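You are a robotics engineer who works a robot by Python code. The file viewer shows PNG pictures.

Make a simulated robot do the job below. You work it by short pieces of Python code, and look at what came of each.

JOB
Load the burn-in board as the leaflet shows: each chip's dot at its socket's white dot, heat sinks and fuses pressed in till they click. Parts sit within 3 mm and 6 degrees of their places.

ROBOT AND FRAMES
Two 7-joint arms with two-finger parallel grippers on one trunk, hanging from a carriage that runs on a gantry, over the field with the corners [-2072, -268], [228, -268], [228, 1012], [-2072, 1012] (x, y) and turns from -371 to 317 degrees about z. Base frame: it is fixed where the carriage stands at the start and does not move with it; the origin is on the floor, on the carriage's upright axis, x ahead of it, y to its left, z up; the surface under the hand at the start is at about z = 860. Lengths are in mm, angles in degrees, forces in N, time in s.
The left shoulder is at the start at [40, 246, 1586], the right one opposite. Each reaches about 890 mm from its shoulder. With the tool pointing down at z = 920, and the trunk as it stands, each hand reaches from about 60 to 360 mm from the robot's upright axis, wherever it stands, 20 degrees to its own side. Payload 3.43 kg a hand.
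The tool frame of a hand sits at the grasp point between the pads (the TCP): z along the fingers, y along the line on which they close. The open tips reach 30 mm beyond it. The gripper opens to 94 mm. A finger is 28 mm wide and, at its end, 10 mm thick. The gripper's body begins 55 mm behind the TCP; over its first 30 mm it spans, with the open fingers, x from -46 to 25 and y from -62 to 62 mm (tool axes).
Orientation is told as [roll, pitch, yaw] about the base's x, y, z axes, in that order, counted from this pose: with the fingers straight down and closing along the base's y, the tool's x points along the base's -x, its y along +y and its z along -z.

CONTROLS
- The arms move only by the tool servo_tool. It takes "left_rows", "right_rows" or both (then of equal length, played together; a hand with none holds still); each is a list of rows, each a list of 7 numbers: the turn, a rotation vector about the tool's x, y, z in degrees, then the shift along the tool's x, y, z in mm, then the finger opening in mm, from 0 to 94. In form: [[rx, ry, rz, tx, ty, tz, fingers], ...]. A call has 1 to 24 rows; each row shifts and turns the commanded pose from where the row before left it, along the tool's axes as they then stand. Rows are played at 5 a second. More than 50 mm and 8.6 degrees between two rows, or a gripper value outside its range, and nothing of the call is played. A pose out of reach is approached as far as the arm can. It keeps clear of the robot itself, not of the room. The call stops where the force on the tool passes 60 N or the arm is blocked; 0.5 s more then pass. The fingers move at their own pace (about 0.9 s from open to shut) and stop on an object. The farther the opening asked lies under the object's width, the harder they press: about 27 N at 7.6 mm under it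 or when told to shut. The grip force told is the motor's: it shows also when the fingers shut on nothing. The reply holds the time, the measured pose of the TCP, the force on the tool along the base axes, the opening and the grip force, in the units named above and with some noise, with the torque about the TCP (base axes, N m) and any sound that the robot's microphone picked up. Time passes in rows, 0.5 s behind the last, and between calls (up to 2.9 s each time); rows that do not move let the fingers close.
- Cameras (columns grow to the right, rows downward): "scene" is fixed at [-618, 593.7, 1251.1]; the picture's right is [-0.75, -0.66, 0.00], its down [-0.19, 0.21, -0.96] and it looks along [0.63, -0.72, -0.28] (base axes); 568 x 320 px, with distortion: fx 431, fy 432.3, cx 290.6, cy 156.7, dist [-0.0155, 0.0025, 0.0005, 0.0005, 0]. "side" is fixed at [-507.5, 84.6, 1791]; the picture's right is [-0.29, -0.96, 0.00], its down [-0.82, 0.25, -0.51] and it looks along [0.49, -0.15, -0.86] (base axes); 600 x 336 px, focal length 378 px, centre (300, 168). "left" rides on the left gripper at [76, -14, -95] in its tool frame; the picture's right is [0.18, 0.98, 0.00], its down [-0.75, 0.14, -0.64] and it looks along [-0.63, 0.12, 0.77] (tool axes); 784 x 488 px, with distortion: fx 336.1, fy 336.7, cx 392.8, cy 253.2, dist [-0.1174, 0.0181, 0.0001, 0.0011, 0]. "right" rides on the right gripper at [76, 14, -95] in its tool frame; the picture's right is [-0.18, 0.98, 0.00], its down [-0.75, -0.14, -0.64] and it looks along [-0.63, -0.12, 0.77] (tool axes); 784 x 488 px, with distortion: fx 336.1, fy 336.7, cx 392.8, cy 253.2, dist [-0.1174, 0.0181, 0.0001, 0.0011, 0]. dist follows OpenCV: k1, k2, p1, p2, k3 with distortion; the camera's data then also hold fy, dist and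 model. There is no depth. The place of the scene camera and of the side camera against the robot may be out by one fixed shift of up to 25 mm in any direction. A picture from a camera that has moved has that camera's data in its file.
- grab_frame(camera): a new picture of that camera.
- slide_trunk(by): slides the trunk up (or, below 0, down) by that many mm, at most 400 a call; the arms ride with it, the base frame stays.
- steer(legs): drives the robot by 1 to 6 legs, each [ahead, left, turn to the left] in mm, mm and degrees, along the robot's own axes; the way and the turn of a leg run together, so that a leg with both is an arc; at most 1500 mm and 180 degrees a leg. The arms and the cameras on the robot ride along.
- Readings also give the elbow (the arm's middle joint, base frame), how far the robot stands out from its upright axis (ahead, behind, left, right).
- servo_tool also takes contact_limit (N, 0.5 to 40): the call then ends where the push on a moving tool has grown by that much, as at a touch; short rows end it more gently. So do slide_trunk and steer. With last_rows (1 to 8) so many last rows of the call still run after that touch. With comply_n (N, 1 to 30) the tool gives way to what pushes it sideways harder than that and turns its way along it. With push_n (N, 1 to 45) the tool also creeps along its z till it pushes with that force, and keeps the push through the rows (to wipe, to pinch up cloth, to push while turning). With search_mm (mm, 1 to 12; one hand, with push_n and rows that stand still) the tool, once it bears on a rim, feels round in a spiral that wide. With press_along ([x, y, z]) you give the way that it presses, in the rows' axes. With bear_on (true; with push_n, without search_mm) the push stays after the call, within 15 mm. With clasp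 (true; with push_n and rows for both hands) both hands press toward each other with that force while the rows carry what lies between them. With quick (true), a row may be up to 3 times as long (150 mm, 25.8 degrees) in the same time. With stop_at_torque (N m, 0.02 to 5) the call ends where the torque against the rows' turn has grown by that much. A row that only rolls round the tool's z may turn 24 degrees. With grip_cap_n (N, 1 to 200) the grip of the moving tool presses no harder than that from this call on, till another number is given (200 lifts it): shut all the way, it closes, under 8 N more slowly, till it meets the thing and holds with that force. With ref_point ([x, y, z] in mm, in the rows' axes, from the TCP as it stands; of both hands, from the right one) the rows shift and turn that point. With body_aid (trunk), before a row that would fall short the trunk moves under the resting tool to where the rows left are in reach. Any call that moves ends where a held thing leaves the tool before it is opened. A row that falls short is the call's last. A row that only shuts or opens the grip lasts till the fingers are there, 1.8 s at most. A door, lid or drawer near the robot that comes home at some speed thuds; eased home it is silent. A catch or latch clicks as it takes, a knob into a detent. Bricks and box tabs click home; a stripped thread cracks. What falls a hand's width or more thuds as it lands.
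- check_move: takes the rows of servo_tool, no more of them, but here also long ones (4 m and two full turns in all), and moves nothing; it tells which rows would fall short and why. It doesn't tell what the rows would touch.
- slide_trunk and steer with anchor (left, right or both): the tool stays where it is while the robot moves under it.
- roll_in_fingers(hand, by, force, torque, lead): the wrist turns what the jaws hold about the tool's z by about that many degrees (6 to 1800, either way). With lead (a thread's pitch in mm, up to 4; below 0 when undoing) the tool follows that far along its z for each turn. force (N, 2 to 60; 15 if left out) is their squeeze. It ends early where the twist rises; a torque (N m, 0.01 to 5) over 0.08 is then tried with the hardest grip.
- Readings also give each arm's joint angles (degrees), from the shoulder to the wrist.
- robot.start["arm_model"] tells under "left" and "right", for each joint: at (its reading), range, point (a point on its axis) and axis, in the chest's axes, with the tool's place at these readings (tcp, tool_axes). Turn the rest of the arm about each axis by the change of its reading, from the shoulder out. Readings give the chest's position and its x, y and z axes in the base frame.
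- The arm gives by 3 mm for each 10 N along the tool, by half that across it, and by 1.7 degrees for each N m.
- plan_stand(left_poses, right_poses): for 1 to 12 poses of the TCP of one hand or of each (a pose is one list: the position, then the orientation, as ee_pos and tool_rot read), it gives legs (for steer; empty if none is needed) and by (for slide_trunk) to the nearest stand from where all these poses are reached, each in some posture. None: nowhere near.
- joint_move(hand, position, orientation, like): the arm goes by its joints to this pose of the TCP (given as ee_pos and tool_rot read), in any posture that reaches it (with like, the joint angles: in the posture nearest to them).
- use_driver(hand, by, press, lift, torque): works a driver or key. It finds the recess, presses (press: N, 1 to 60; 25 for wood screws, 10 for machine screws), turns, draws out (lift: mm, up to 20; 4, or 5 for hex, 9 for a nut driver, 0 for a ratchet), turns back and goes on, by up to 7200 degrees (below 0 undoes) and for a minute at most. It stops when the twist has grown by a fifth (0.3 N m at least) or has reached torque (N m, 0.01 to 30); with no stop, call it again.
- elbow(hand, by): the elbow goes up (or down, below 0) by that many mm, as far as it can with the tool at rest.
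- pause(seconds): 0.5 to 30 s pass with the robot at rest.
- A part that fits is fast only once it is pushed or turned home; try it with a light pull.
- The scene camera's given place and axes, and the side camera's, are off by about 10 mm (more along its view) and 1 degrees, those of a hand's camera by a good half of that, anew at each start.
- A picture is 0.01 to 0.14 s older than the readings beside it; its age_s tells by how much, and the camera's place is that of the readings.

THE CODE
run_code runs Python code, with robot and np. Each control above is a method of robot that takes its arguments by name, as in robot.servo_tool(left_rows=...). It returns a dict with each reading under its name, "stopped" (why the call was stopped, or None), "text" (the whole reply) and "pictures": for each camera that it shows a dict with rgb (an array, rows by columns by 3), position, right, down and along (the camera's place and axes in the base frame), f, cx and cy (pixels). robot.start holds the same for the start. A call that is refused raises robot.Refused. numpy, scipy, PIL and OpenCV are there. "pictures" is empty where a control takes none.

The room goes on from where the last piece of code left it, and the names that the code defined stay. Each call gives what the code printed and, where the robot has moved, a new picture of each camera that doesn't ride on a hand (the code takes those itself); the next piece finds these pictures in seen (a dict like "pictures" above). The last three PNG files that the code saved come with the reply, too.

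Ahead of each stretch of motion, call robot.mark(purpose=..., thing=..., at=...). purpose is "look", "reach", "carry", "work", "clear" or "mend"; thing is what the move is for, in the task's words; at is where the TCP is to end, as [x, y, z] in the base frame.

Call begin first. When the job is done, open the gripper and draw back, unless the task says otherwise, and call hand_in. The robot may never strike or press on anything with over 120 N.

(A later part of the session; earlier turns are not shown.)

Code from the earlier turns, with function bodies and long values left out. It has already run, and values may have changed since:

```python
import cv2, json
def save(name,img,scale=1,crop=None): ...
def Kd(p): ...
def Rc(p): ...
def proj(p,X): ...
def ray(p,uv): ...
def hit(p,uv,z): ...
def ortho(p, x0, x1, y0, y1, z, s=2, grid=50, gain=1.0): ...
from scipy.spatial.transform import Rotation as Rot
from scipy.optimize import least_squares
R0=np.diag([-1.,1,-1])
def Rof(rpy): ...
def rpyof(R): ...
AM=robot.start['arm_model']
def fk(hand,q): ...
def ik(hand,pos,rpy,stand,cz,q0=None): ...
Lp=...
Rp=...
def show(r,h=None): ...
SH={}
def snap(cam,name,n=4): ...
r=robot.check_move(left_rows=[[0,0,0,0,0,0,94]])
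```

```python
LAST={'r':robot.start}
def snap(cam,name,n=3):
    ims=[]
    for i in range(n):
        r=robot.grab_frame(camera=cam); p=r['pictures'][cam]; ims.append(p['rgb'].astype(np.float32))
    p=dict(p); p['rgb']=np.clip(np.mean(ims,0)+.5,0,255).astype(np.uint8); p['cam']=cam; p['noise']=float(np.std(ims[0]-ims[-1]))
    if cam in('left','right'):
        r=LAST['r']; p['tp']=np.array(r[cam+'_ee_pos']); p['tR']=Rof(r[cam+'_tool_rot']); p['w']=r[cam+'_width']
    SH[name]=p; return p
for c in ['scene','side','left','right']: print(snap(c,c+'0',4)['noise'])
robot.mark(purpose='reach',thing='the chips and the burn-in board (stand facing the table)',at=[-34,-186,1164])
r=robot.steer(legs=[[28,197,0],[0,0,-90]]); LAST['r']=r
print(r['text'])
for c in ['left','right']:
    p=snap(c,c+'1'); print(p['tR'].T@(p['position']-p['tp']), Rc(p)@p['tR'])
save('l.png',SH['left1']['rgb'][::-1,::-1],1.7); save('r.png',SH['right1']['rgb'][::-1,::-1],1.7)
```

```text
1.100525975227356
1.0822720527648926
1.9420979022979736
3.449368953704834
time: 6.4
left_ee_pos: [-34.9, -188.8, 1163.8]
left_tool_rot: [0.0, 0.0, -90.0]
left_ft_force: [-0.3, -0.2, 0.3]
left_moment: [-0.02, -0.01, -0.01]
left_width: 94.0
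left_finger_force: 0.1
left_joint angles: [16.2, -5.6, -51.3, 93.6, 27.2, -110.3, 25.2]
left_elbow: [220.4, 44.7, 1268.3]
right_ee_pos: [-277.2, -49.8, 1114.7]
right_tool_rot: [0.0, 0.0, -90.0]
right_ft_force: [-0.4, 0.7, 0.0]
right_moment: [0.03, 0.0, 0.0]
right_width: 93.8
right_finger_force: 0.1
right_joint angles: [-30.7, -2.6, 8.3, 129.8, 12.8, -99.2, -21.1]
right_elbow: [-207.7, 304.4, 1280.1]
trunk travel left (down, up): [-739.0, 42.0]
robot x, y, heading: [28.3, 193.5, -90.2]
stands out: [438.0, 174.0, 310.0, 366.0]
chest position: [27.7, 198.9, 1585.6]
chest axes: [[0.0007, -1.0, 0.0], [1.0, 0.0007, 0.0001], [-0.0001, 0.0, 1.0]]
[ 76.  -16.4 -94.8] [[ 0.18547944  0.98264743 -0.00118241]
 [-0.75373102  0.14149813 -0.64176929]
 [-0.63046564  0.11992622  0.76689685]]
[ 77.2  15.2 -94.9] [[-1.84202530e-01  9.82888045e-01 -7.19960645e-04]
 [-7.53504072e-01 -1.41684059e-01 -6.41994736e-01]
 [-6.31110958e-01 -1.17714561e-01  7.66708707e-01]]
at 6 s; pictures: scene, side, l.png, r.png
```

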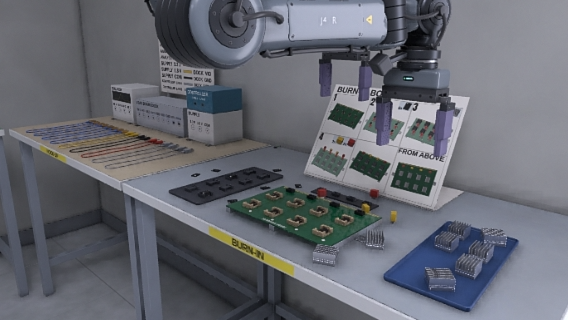

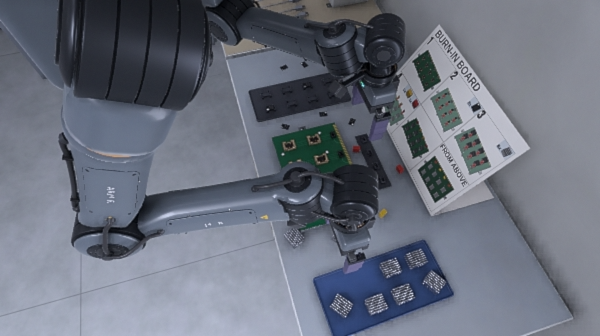

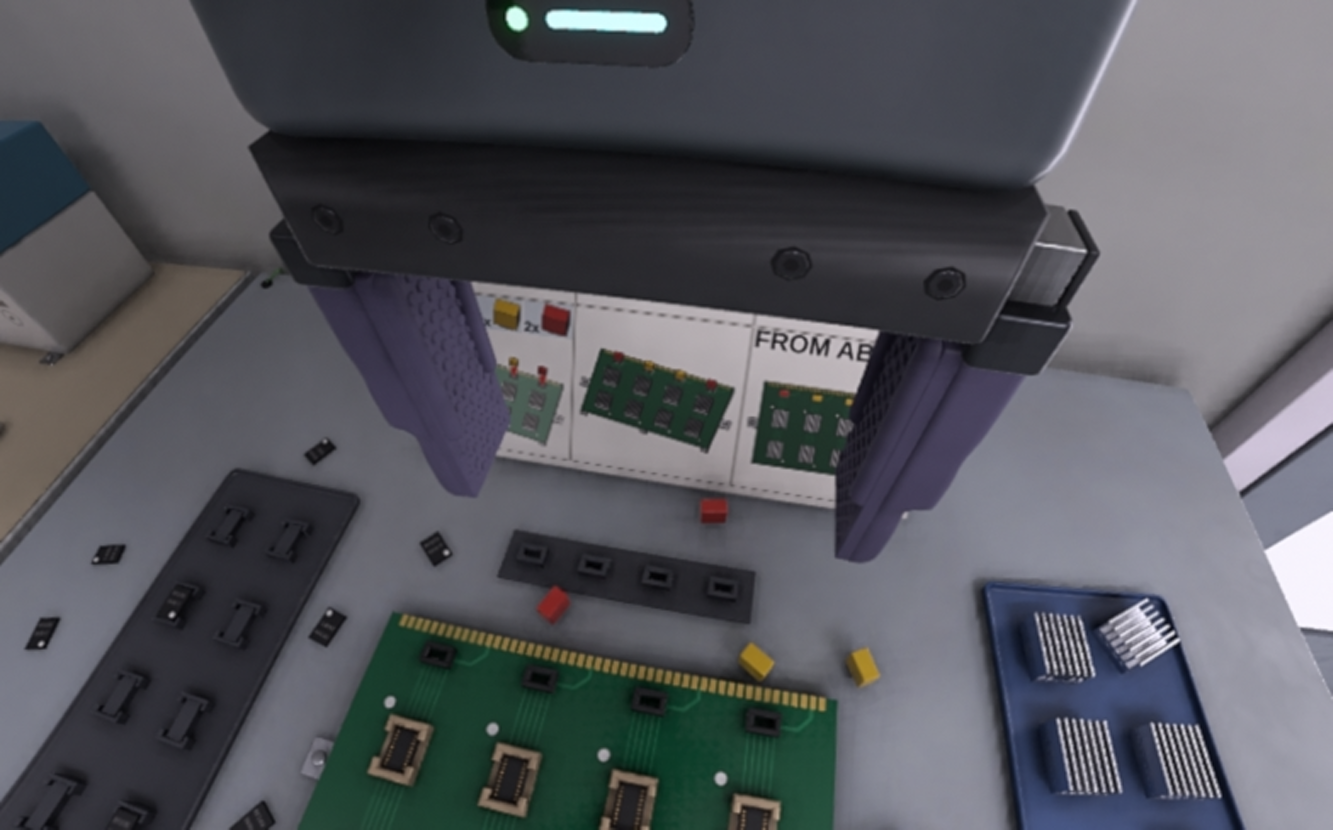

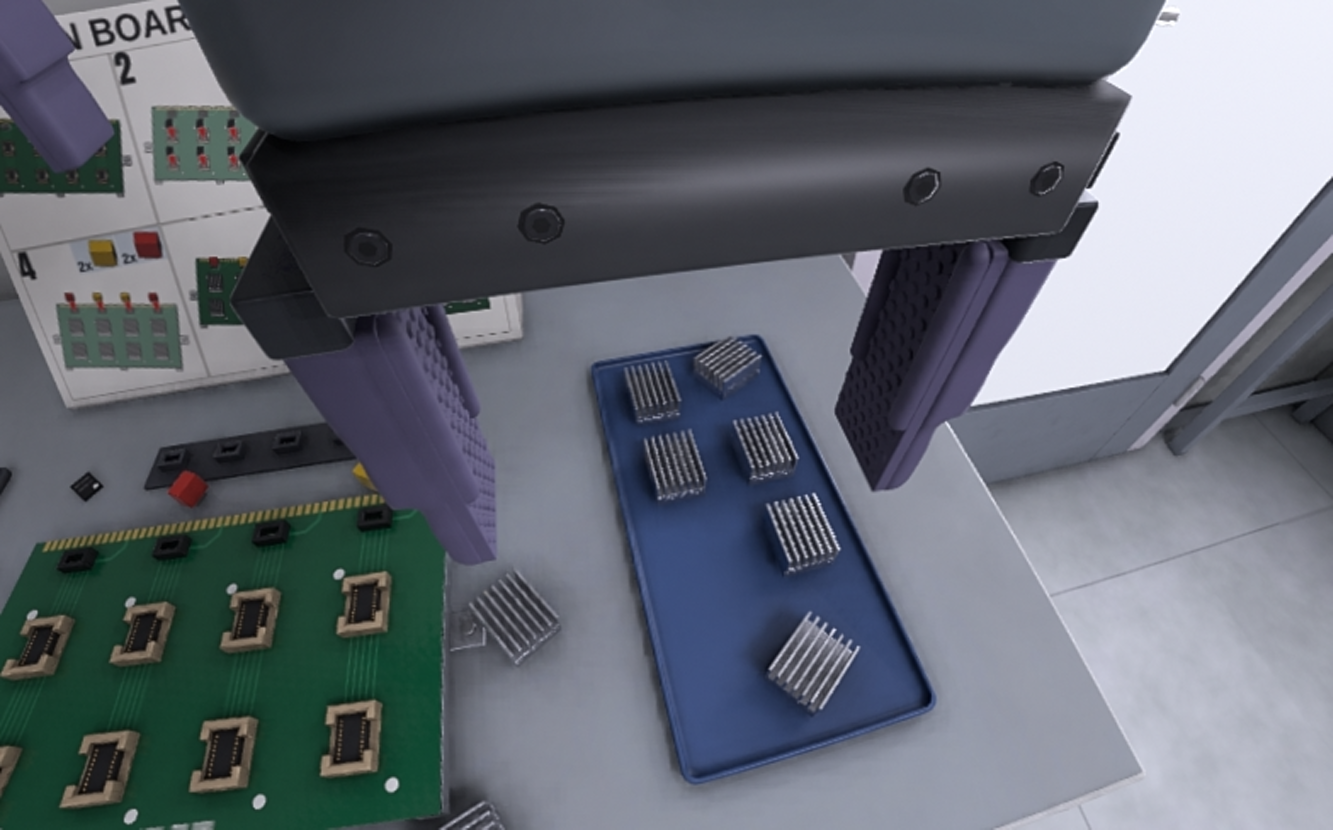

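```python
for c in ['left','right']: snap(c,c+'1',10)
def flip(p): return np.ascontiguousarray(p['rgb'][::-1,::-1])
def gam(im,g=1.5): return np.clip(255*(im/255.)**(1/g),0,255).astype(np.uint8)
save('a.png',gam(flip(SH['left1']),1.3),5,(270,165,530,320))
save('b.png',gam(flip(SH['right1']),1.4),4,(0,300,350,488))
save('c.png',gam(flip(SH['right1']),1.4),5.5,(330,185,560,430))
```

```text
at 6 s; pictures: a.png, b.png, c.png
```

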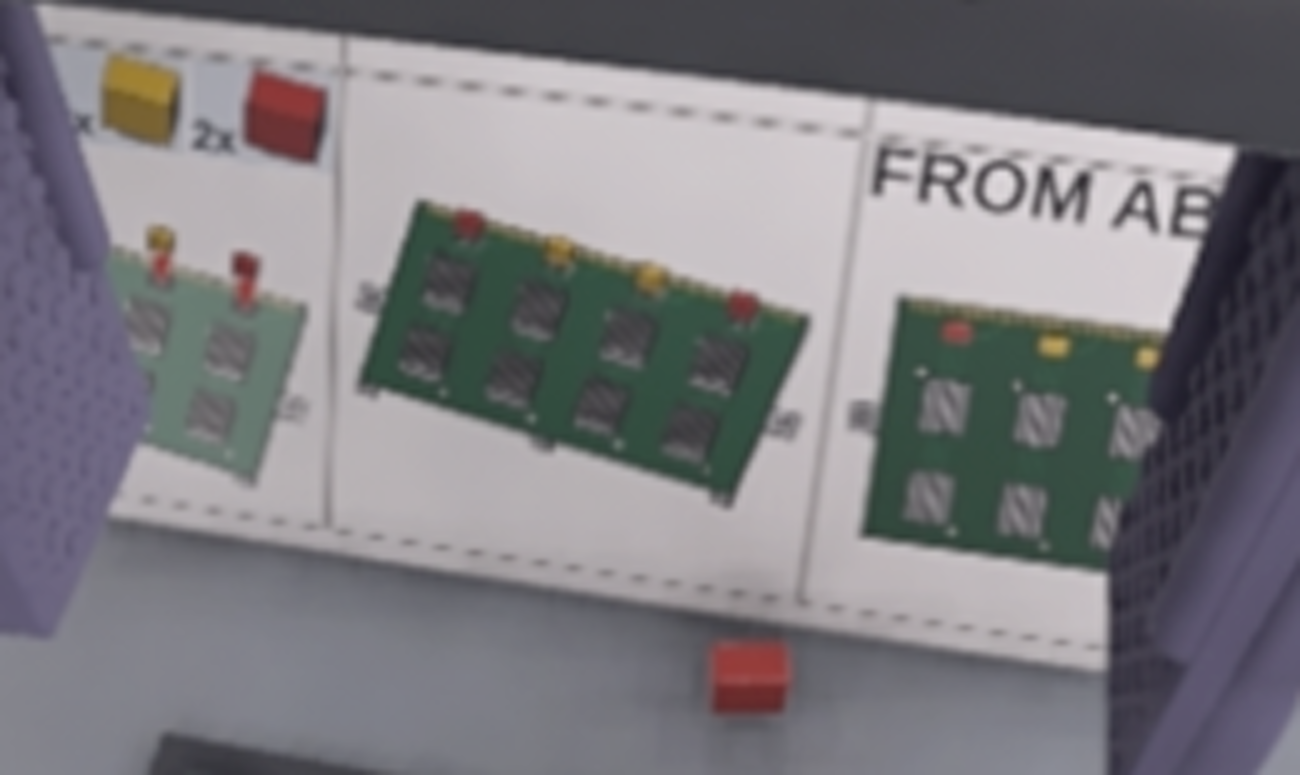

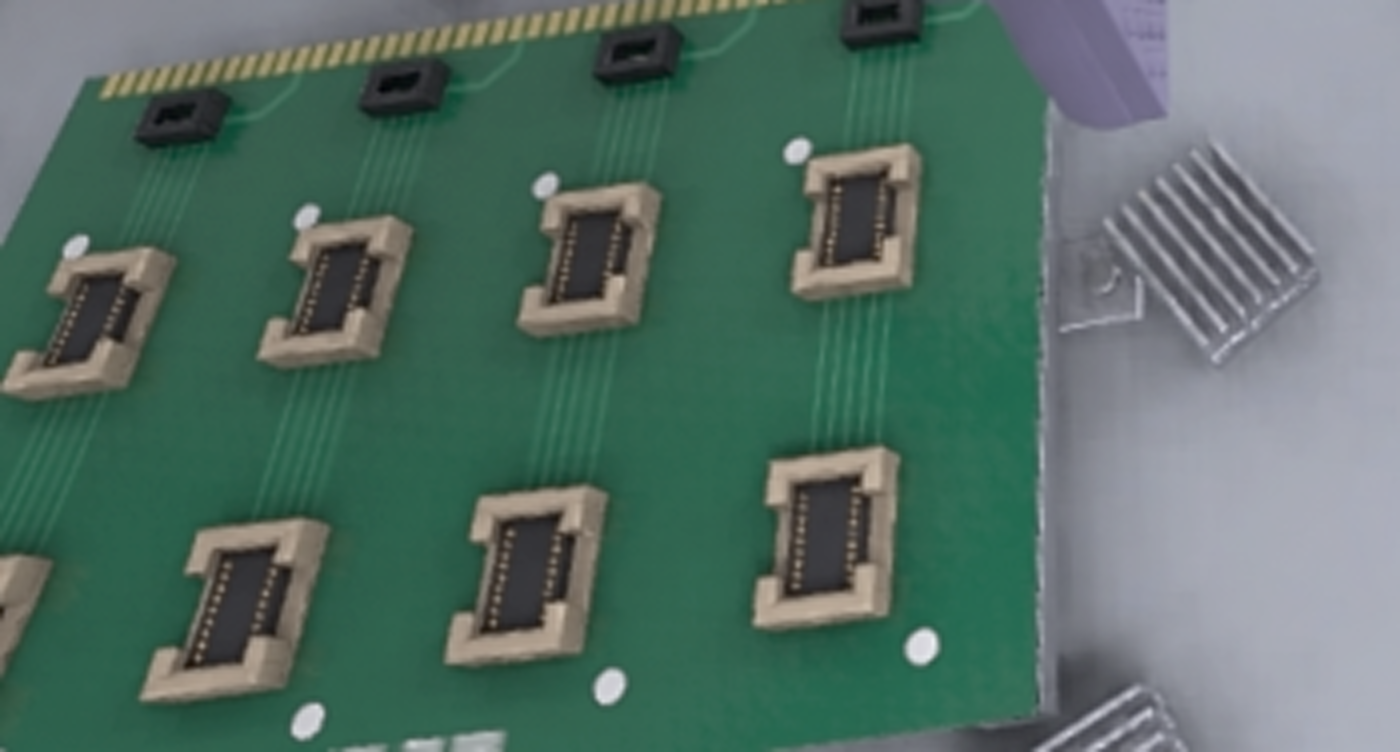

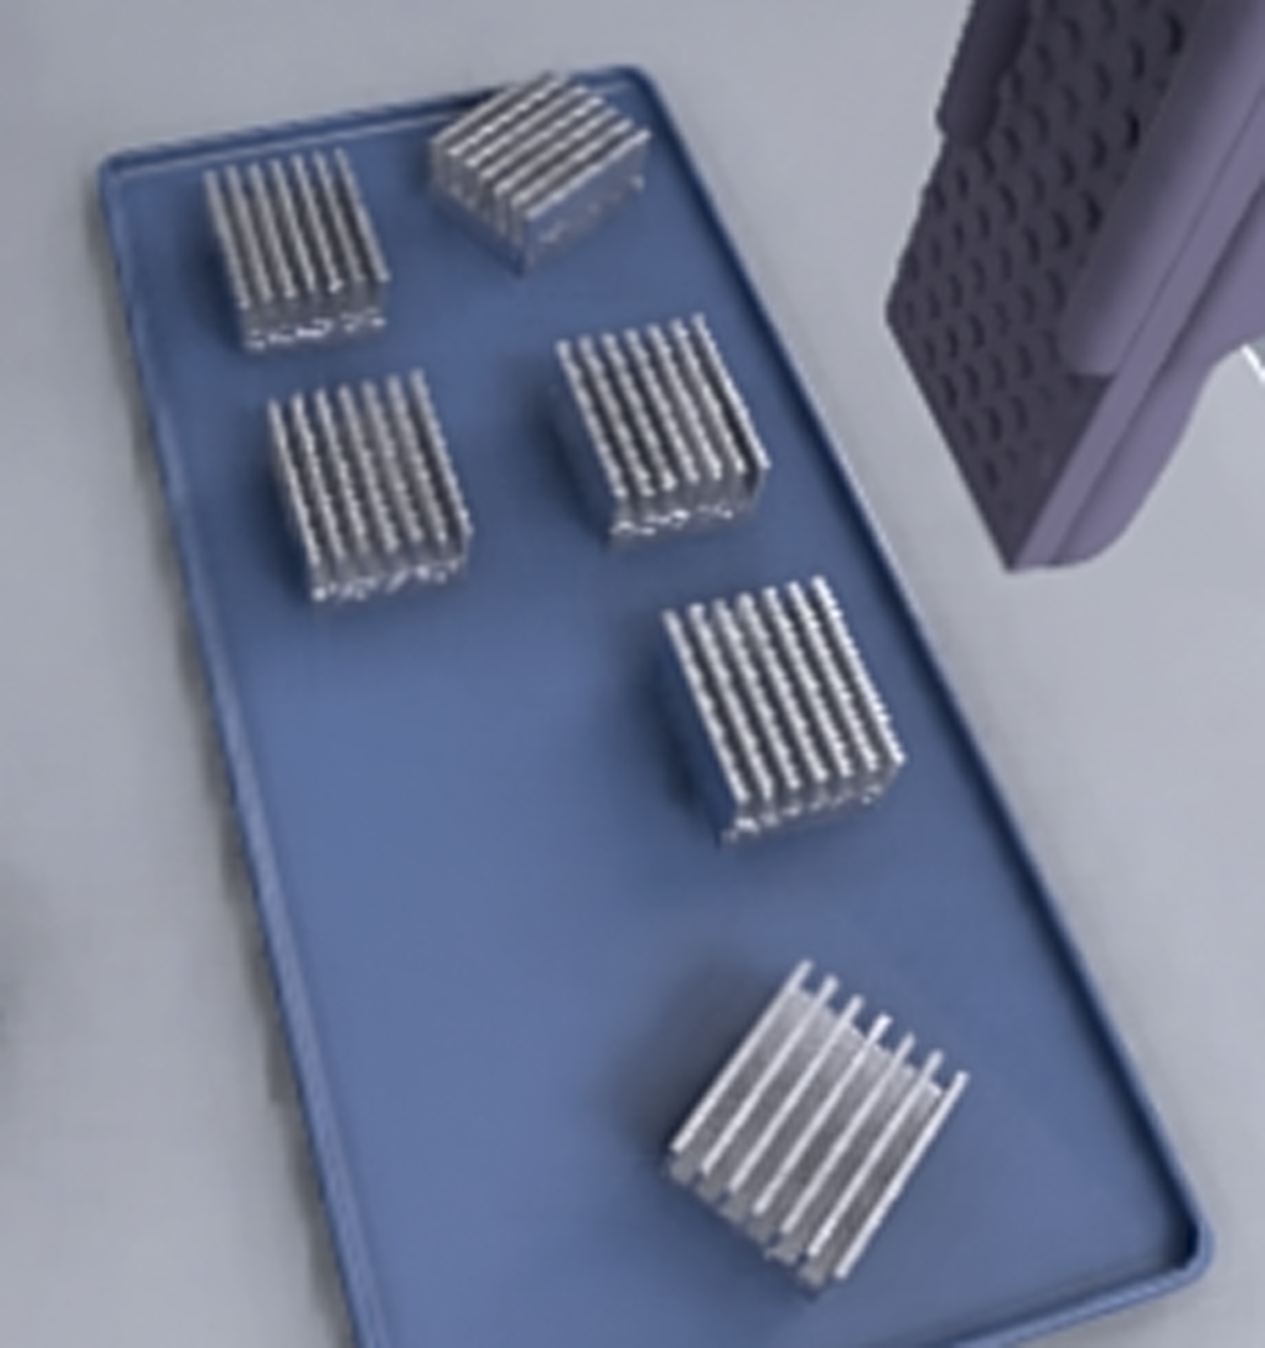

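```python
for n in ['left0','left1','right0','right1']: print(n,SH[n]['position'],SH[n]['tp'])
robot.mark(purpose='reach',thing='the chips (trunk down to working height)',at=[-35,-189,1050])
r=robot.slide_trunk(by=-114); LAST['r']=r
show(r); print(r['chest position'],r['left_joint angles'],r['right_joint angles'])
for c in ['left','right']:
    p=snap(c,c+'2',8); print(p['position'],p['tR'].T@(p['position']-p['tp']), Rc(p)@p['tR'])
save('l.png',gam(flip(SH['left2']),1.3),1.8); save('r.png',gam(flip(SH['right2']),1.3),1.8)
```

```text
left0 [ 310.9  -80.  1260.2] [ 386.4  -64.4 1164.5]
left1 [ -51.3 -112.8 1258.6] [ -34.9 -188.8 1163.8]
right0 [ 171.5 -289.4 1210. ] [ 246.6 -304.5 1113.6]
right1 [-262.    27.4 1209.6] [-277.2  -49.8 1114.7]
left pos [-36.7, -189.1, 1050.9] rot [0.0, 0.0, -90.0] F [0.3, -0.5, -1.3] M [0.01, -0.02, -0.03] w 94.0 g 0.0
right pos [-277.2, -48.9, 1000.8] rot [0.0, 0.0, -90.0] F [0.7, 0.2, -0.1] M [0.02, 0.0, 0.0] w 93.8 g 0.0
t 8.3 stopped None
[27.5, 197.5, 1470.7] [16.1, -5.7, -51.3, 93.6, 27.0, -110.2, 25.3] [-30.7, -2.6, 8.4, 129.8, 12.5, -99.3, -20.9]
[ -50.5 -114.3 1145.1] [ 74.8 -13.8 -94.2] [[ 1.85197949e-01  9.82700753e-01 -9.74793461e-04]
 [-7.53580523e-01  1.41381572e-01 -6.41971686e-01]
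 [-6.30728242e-01  1.19626425e-01  7.66727725e-01]]
[-261.5   28.6 1095.4] [ 77.5  15.7 -94.6] [[-0.18400008  0.98292492 -0.00160468]
 [-0.75349986 -0.14210047 -0.64190763]
 [-0.63117504 -0.11690193  0.76678029]]
at 8 s; pictures: scene, side, l.png, r.png
```

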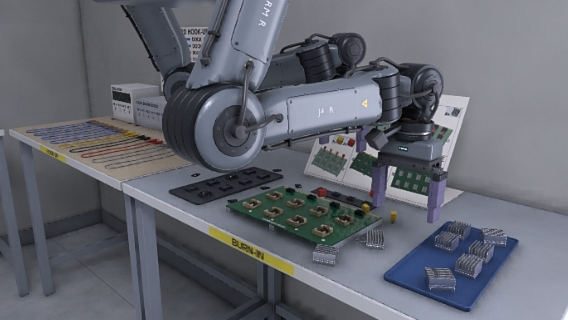

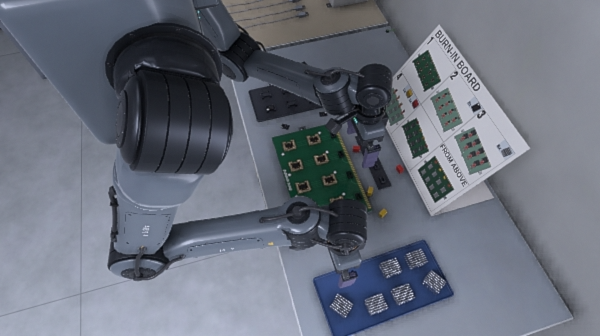

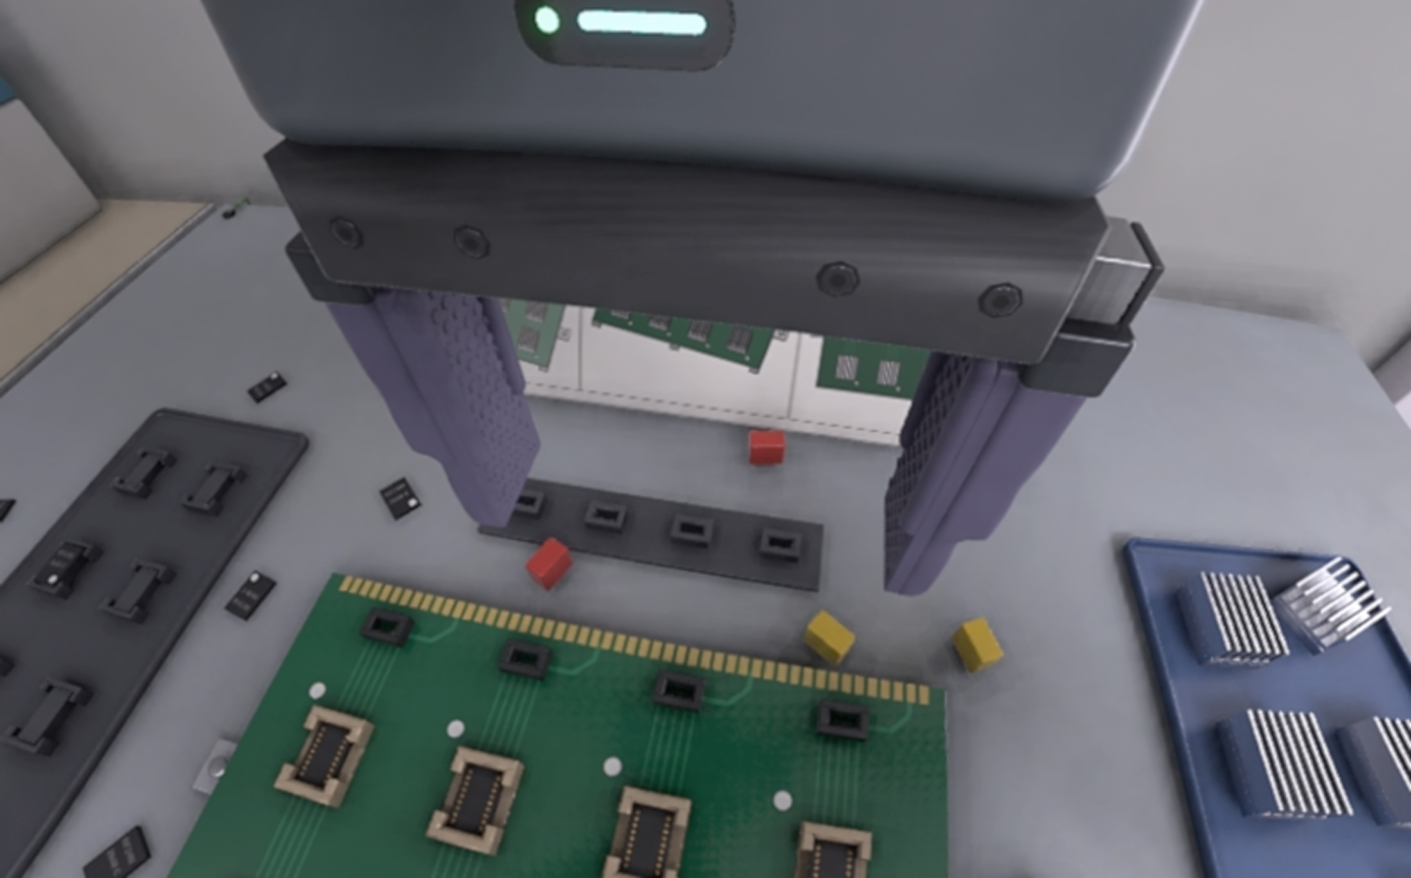

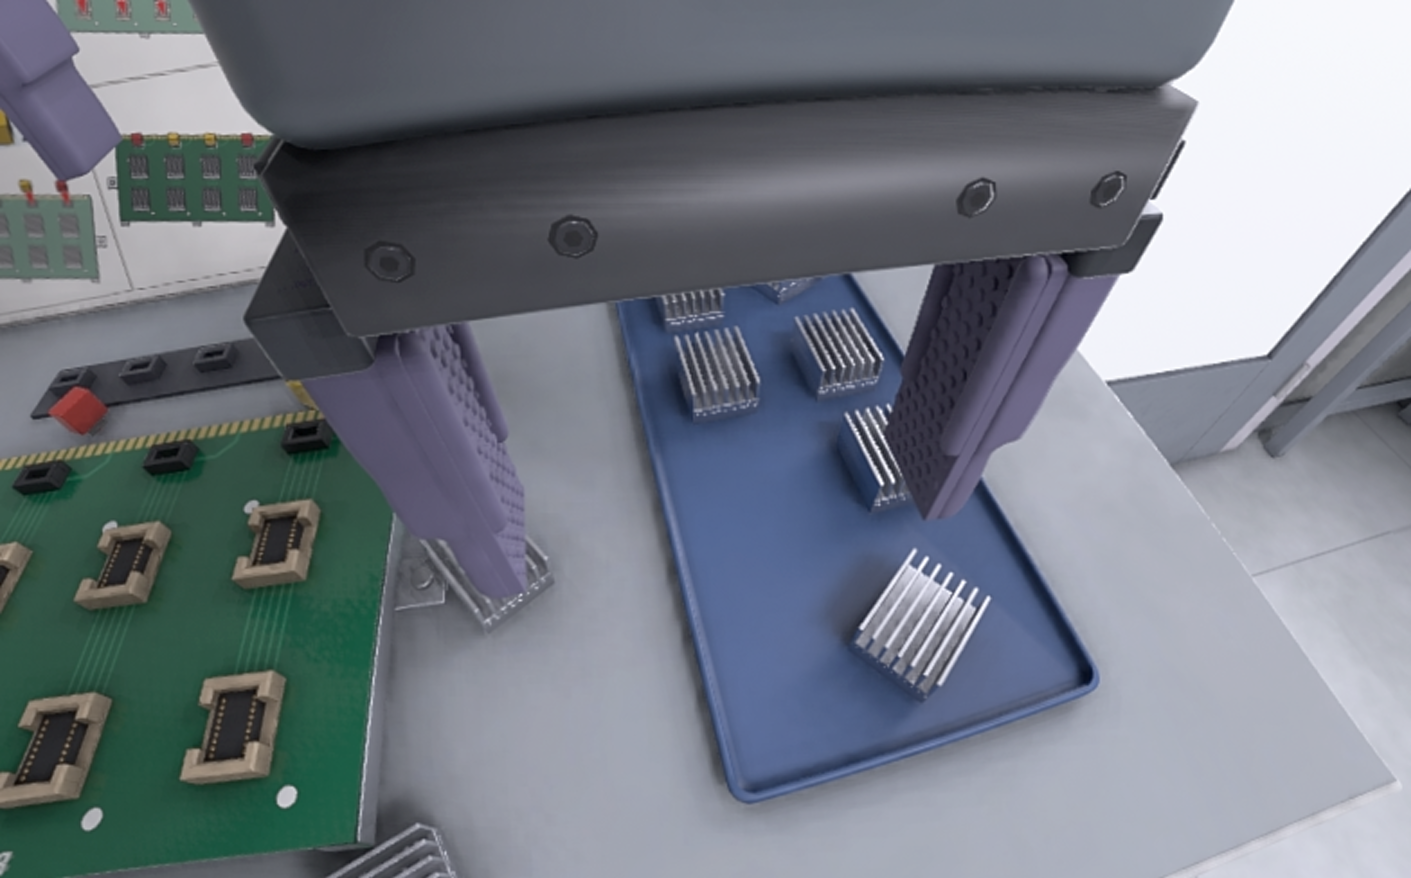

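```python
MR={};MT={}
for h in ['left','right']:
    ns=[h+str(i) for i in range(3)]
    MR[h]=Rot.from_matrix(np.array([Rc(SH[n])@SH[n]['tR'] for n in ns])).mean().as_matrix()
    print(MR[h], np.mean([SH[n]['tR'].T@(SH[n]['position']-SH[n]['tp']) for n in ns],0))
MT['left']=np.array([76,-14,-95.]);MT['right']=np.array([76,14,-95.])
def toolcam(p,R=None,t=None):
    q=dict(p); h=p['cam']; R=MR[h] if R is None else R; q['position']=MT[h] if t is None else t
    q['right'],q['down'],q['along']=R; return q
def plane_view(p,o,eu,ev,u0,u1,v0,v1,s,g=1.5,grid=5):
    us=u0+(np.arange(int((u1-u0)*s))+.5)/s; vs=v0+(np.arange(int((v1-v0)*s))+.5)/s
    U,V=np.meshgrid(us,vs); X=np.array(o,float)+U[...,None]*np.array(eu,float)+V[...,None]*np.array(ev,float)
    uv=proj(p,X).astype(np.float32)
    im=np.ascontiguousarray(gam(cv2.remap(p['rgb'],uv[...,0],uv[...,1],cv2.INTER_CUBIC),g))
    if grid:
        for u in np.arange(np.ceil(u0/grid)*grid,u1,grid):
            c=int((u-u0)*s); cv2.putText(im,'%d'%u,(c-6,10),0,0.35,(255,255,0),1)
            for v in np.arange(np.ceil(v0/grid)*grid,v1,grid):
                cv2.circle(im,(c,int((v-v0)*s)),1,(255,0,0) if (u==0 or v==0) else (255,255,0),-1)
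        for v in np.arange(np.ceil(v0/grid)*grid,v1,grid): cv2.putText(im,'%d'%v,(0,int((v-v0)*s)+4),0,0.35,(255,255,0),1)
    return im
ims=[]
for n in ['left1','right1']:
    q=toolcam(SH[n])
    for y in(-47,47): ims.append(plane_view(q,[0,y,0],[1,0,0],[0,0,1],-25,25,-40,45,7,2))
save('a.png',np.hstack(ims))
save('b.png',gam(flip(SH['right1']),1.5),4,(140,140,620,350))
```

```text
[[ 0.18479503  0.98277649 -0.00108493]
 [-0.75372079  0.14101624 -0.64188737]
 [-0.63067882  0.11943533  0.76679817]] [ 75.43333333 -15.32233472 -94.89087571]
[[-1.83241894e-01  9.83067457e-01 -8.85212090e-04]
 [-7.53223413e-01 -1.40977930e-01 -6.42479349e-01]
 [-6.31725335e-01 -1.17062370e-01  7.66302488e-01]] [ 76.66479177  15.28963428 -95.25624441]
at 8 s; pictures: a.png, b.png
```

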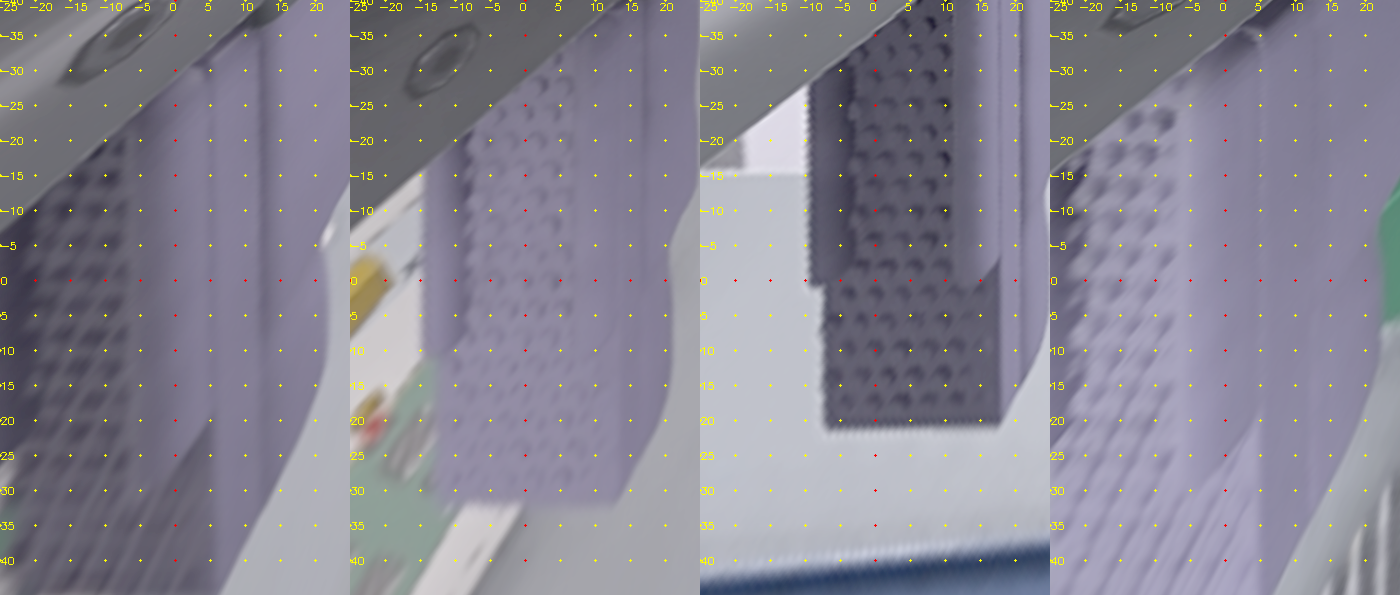

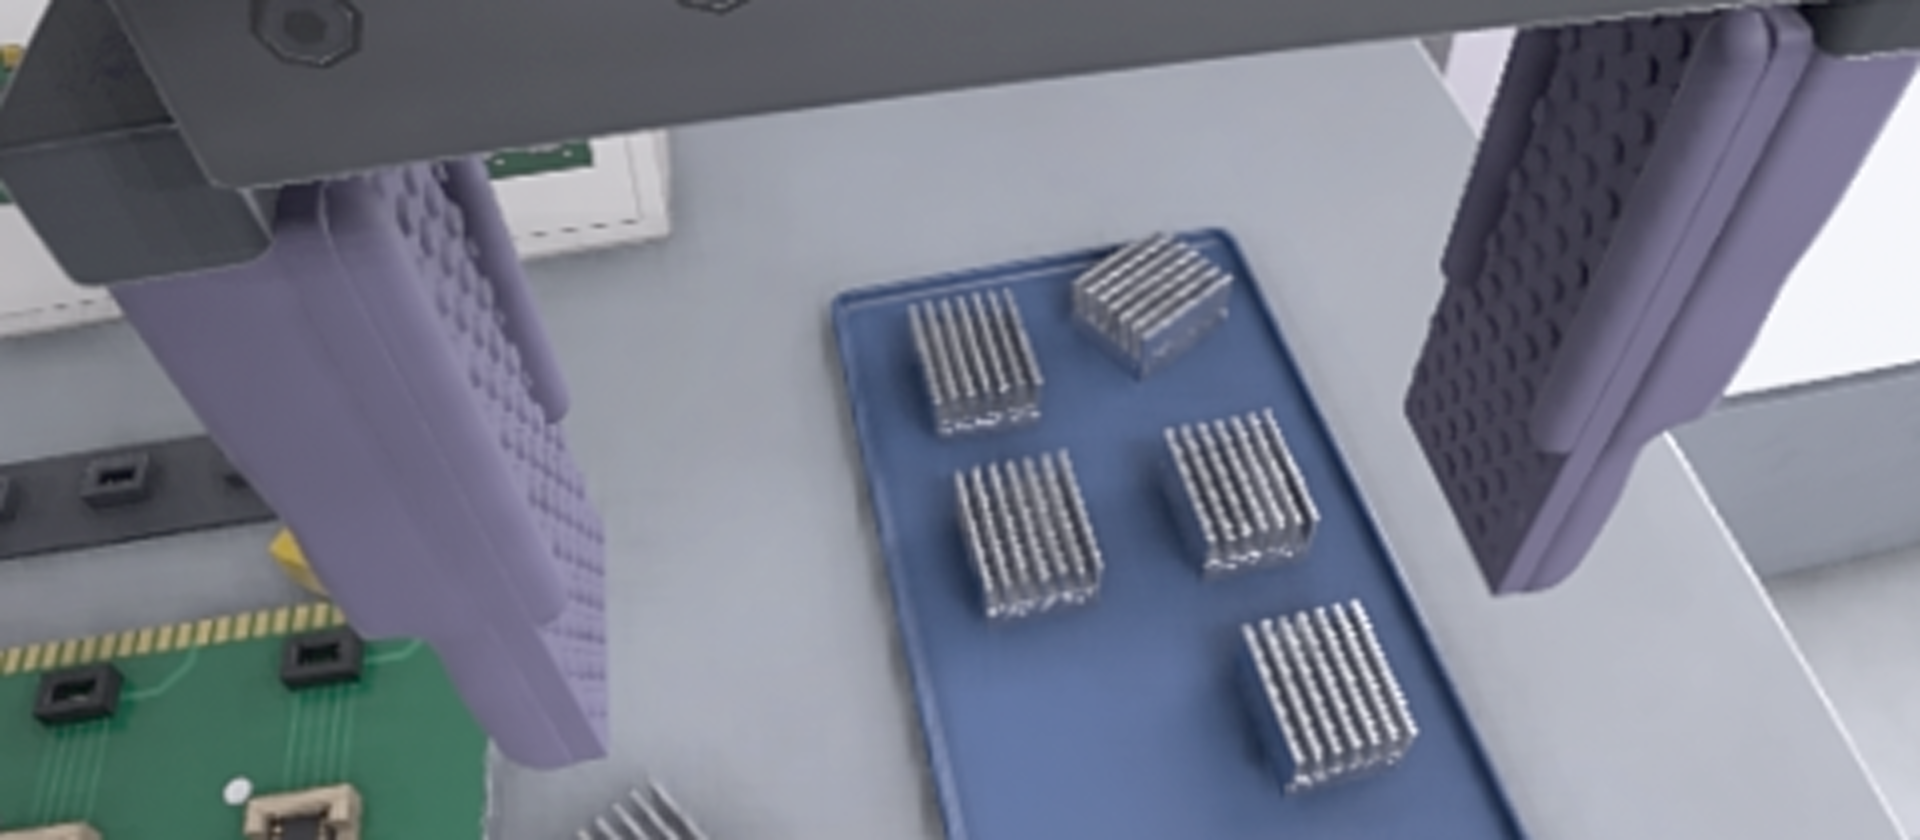

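```python
from scipy import ndimage as ndi
def blobs(p,thr=35,maxa=160):
    im=p['rgb'].astype(np.float32); m=im.min(2)
    bg=ndi.grey_opening(ndi.gaussian_filter(m,0.5),size=(17,17))
    d=m-bg
    lab,n=ndi.label(d>thr); out=[]
    for i,sl in enumerate(ndi.find_objects(lab)):
        mk=lab[sl]==i+1; a=mk.sum()
        if a<4 or a>maxa: continue
        hh,ww=mk.shape
        if max(hh,ww)>2.2*min(hh,ww) or a<0.5*hh*ww: continue
        pk=d[sl][mk].max()
        if pk<70: continue
        w=np.clip(d[sl]-0.4*pk,0,0.4*pk)*mk
        cy,cx=ndi.center_of_mass(w); out.append((cx+sl[1].start,cy+sl[0].start,a,pk))
    return np.array(out)
for n in ['left0','right0','left1','left2','right1','right2']:
    b=blobs(SH[n]); X=hit(SH[n],b[:,:2],870)
    print(n)
    for bb,x in zip(b,X):
        if -130<x[0]<520 and -360<x[1]<30 and bb[3]>85: print('  ',np.round(bb,1),np.round(x[:2]))
def zoom(p,c,r=14,s=14,g=1.5,pts=None):
    # flipped crop about raw pixel c, ticks in raw pixel coordinates
    cx,cy=int(round(c[0])),int(round(c[1])); N=2*r*s
    us=cx+r-(np.arange(N)+.5)/s; vs=cy+r-(np.arange(N)+.5)/s
    U,V=np.meshgrid(us,vs)
    im=np.ascontiguousarray(gam(cv2.remap(p['rgb'],U.astype(np.float32),V.astype(np.float32),cv2.INTER_CUBIC),g))
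    st=5 if r<=25 else 10
    for u in range((cx-r)//st*st+st,cx+r,st):
        cv2.putText(im,str(u),(int((cx+r-u)*s)-10,10),0,0.35,(255,255,0),1)
        for v in range((cy-r)//st*st+st,cy+r,st): cv2.circle(im,(int((cx+r-u)*s),int((cy+r-v)*s)),1,(255,255,0),-1)
    for v in range((cy-r)//st*st+st,cy+r,st): cv2.putText(im,str(v),(0,int((cy+r-v)*s)+4),0,0.35,(255,255,0),1)
    if pts is not None:
        for u,v in pts: cv2.drawMarker(im,(int((cx+r-u)*s),int((cy+r-v)*s)),(255,0,0),0,9,1)
    return im
def F(x,y,s=1.8): return (783.5-x/s,487.5-y/s)
rows=[[zoom(SH['left2'],F(*c),12,14,2) for c in[(505,527),(540,445),(887,592),(884,485)]],
      [zoom(SH['right2'],F(*c),12,14,2) for c in[(527,590),(524,490),(927,520),(886,440)]]]
save('a.png',np.vstack([np.hstack(r) for r in rows]))
```

```text
left0
   [309.9   8.2  27.  180.6] [ 338. -159.]
   [286.8 113.5  13.  135.7] [ 448. -179.]
   [346.2 116.6  14.  138.6] [ 441. -111.]
right0
   [500.2  30.4  25.  186.1] [ 216. -201.]
   [676.5  71.3  19.  203.3] [272. -23.]
   [370.  146.8  15.  172.1] [ 304. -339.]
   [537.  146.5  20.  199.3] [ 334. -163.]
left1
   [4.038e+02 4.000e-01 1.300e+01 1.125e+02] [ -39. -118.]
   [427.3   2.7  40.  103.4] [ -17. -115.]
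   [359.5  29.5  63.  172.3] [ -78. -151.]
   [595.5  38.8  14.   90.5] [ 164. -106.]
   [428.3  43.4  55.  150.6] [  -7. -151.]
   [493.7  58.7  49.  146. ] [  64. -151.]
   [554.1  74.5  48.  144. ] [ 135. -151.]
   [759.3 108.8  13.  143.5] [ 417. -116.]
   [682.3 125.9  14.  150.2] [ 325. -163.]
   [726.6 158.5   5.   90.8] [ 424. -184.]
   [521.  162.4  10.  124. ] [ 140. -257.]
left2
   [410.7   1.6  32.   88.8] [ -37. -118.]
   [348.6  42.7  96.  124.4] [ -76. -151.]
   [443.2  61.6  93.  131. ] [  -5. -151.]
   [530.3  82.6  80.  136.8] [  65. -151.]
   [607.2 103.9  69.  139.7] [ 136. -151.]
   [754.2 165.7  17.  131.4] [ 324. -163.]
   [554.4 208.3  17.  143. ] [ 138. -255.]
right1
   [706.5   7.2  59.  167.7] [ 19. -19.]
   [631.1  15.8  62.  172.6] [-54. -19.]
   [552.9  25.8  70.  196. ] [-126.  -20.]
   [584.2 149.7  40.  157. ] [ -82. -146.]
   [727.3 201.6   9.  147.4] [ 131. -246.]
   [623.4 272.3 145.   89.4] [  12. -351.]
right2
   [781.1   9.   60.  130. ] [-26.  -9.]
   [732.4  32.4 116.  143. ] [-52. -18.]
   [624.1  44.8 124.  177.8] [-125.  -18.]
   [778.9 180.9 132.   98.9] [  43. -139.]
at 8 s; pictures: a.png
```

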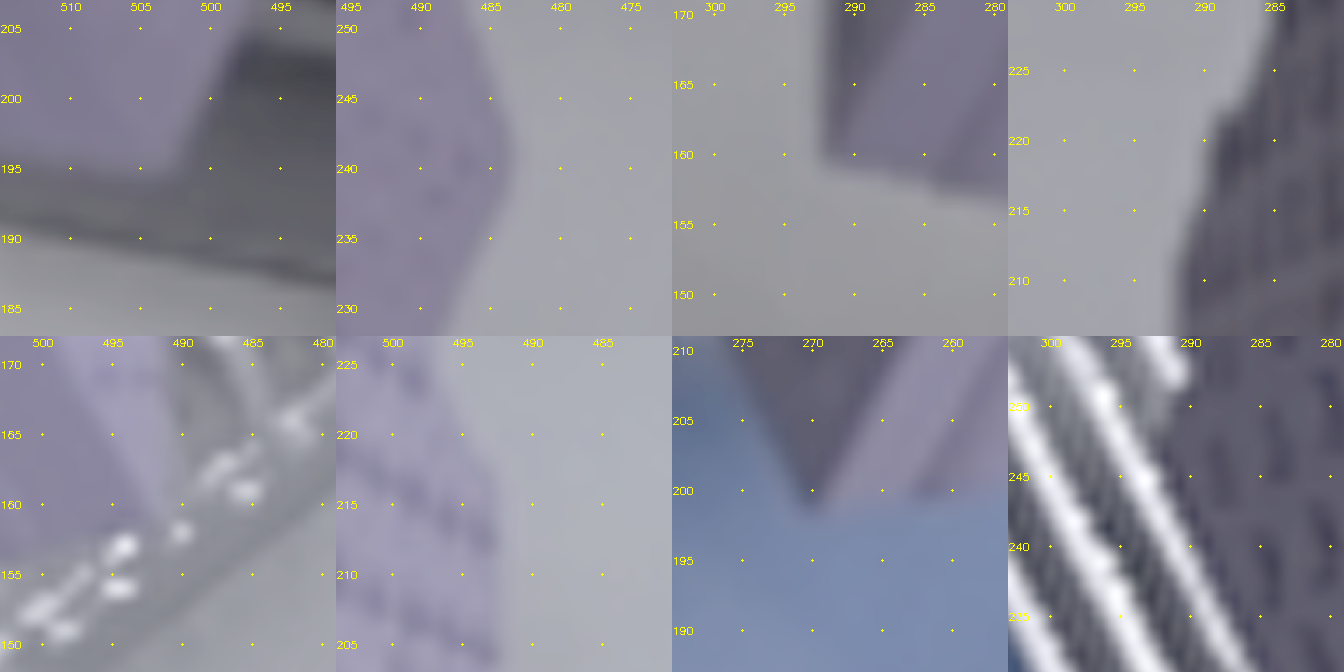

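```python
rows=[[zoom(SH['right1'],c,12,14,1.7) for c in[(491,159),(492,216),(270,198),(292,245)]],
      [zoom(SH['left1'],c,12,14,1.7) for c in[(502,195),(483,240),(292,160),(291,211)]],
      [zoom(SH['left0'],c,12,14,1.7) for c in[(502,195),(483,240),(292,160),(291,211)]]]
save('a.png',np.vstack([np.hstack(r) for r in rows]))
for n in ['right1','right2','right0','left1','left2']:
    b=blobs(SH[n],thr=25,maxa=200); X=hit(SH[n],b[:,:2],870)
    print(n)
    for bb,x in zip(b,X):
        if -130<x[0]<520 and -360<x[1]<30 : print('  ',np.round(bb,1).tolist(),np.round(x[:2]))
save('b.png',np.hstack([ortho(SH['right1'],-160,260,-360,40,872,1.8,gain=1.4),ortho(SH['left2'],-160,260,-360,40,872,1.8,gain=1.4)]))
```

```text
right1
   [706.5, 7.2, 68.0, 167.7] [ 19. -19.]
   [631.1, 15.8, 69.0, 172.6] [-54. -19.]
   [552.9, 25.8, 75.0, 196.0] [-126.  -20.]
   [733.0, 26.1, 4.0, 90.5] [ 51. -37.]
   [644.2, 51.0, 6.0, 70.6] [-35. -51.]
   [780.9, 136.3, 78.0, 72.7] [ 164. -161.]
   [727.3, 201.6, 13.0, 147.4] [ 131. -246.]
right2
   [781.1, 9.0, 68.0, 130.0] [-26.  -9.]
   [732.4, 32.4, 120.0, 143.0] [-52. -18.]
   [624.1, 44.8, 128.0, 177.8] [-125.  -18.]
   [768.9, 59.1, 4.0, 72.2] [-18. -37.]
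   [746.3, 73.2, 5.0, 82.0] [-31. -45.]
   [621.7, 187.2, 5.0, 71.9] [-105. -124.]
   [646.1, 302.6, 38.0, 70.5] [ -39. -276.]
right0
   [500.2, 30.4, 27.0, 186.1] [ 216. -201.]
   [676.5, 71.3, 22.0, 203.3] [272. -23.]
   [370.0, 146.8, 18.0, 172.1] [ 304. -339.]
   [537.0, 146.5, 21.0, 199.3] [ 334. -163.]
left1
   [427.3, 2.7, 47.0, 103.4] [ -17. -115.]
   [781.0, 22.6, 58.0, 75.5] [362. -35.]
   [359.5, 29.5, 70.0, 172.3] [ -78. -151.]
   [595.5, 38.8, 76.0, 90.5] [ 164. -106.]
   [428.3, 43.4, 62.0, 150.6] [  -7. -151.]
   [493.7, 58.7, 55.0, 146.0] [  64. -151.]
   [554.1, 74.5, 49.0, 144.0] [ 135. -151.]
   [759.3, 108.8, 13.0, 143.5] [ 417. -116.]
   [682.3, 125.9, 17.0, 150.2] [ 325. -163.]
   [726.6, 158.5, 6.0, 90.8] [ 424. -184.]
   [521.0, 162.4, 14.0, 124.0] [ 140. -257.]
left2
   [410.7, 1.6, 35.0, 88.8] [ -37. -118.]
   [348.6, 42.7, 104.0, 124.4] [ -76. -151.]
   [443.2, 61.6, 99.0, 131.0] [  -5. -151.]
   [661.4, 57.8, 18.0, 93.0] [ 161. -107.]
   [530.3, 82.6, 83.0, 136.8] [  65. -151.]
   [607.2, 103.9, 75.0, 139.7] [ 136. -151.]
   [754.2, 165.7, 21.0, 131.4] [ 324. -163.]
   [554.4, 208.3, 21.0, 143.0] [ 138. -255.]
at 8 s; pictures: a.png, b.png
```

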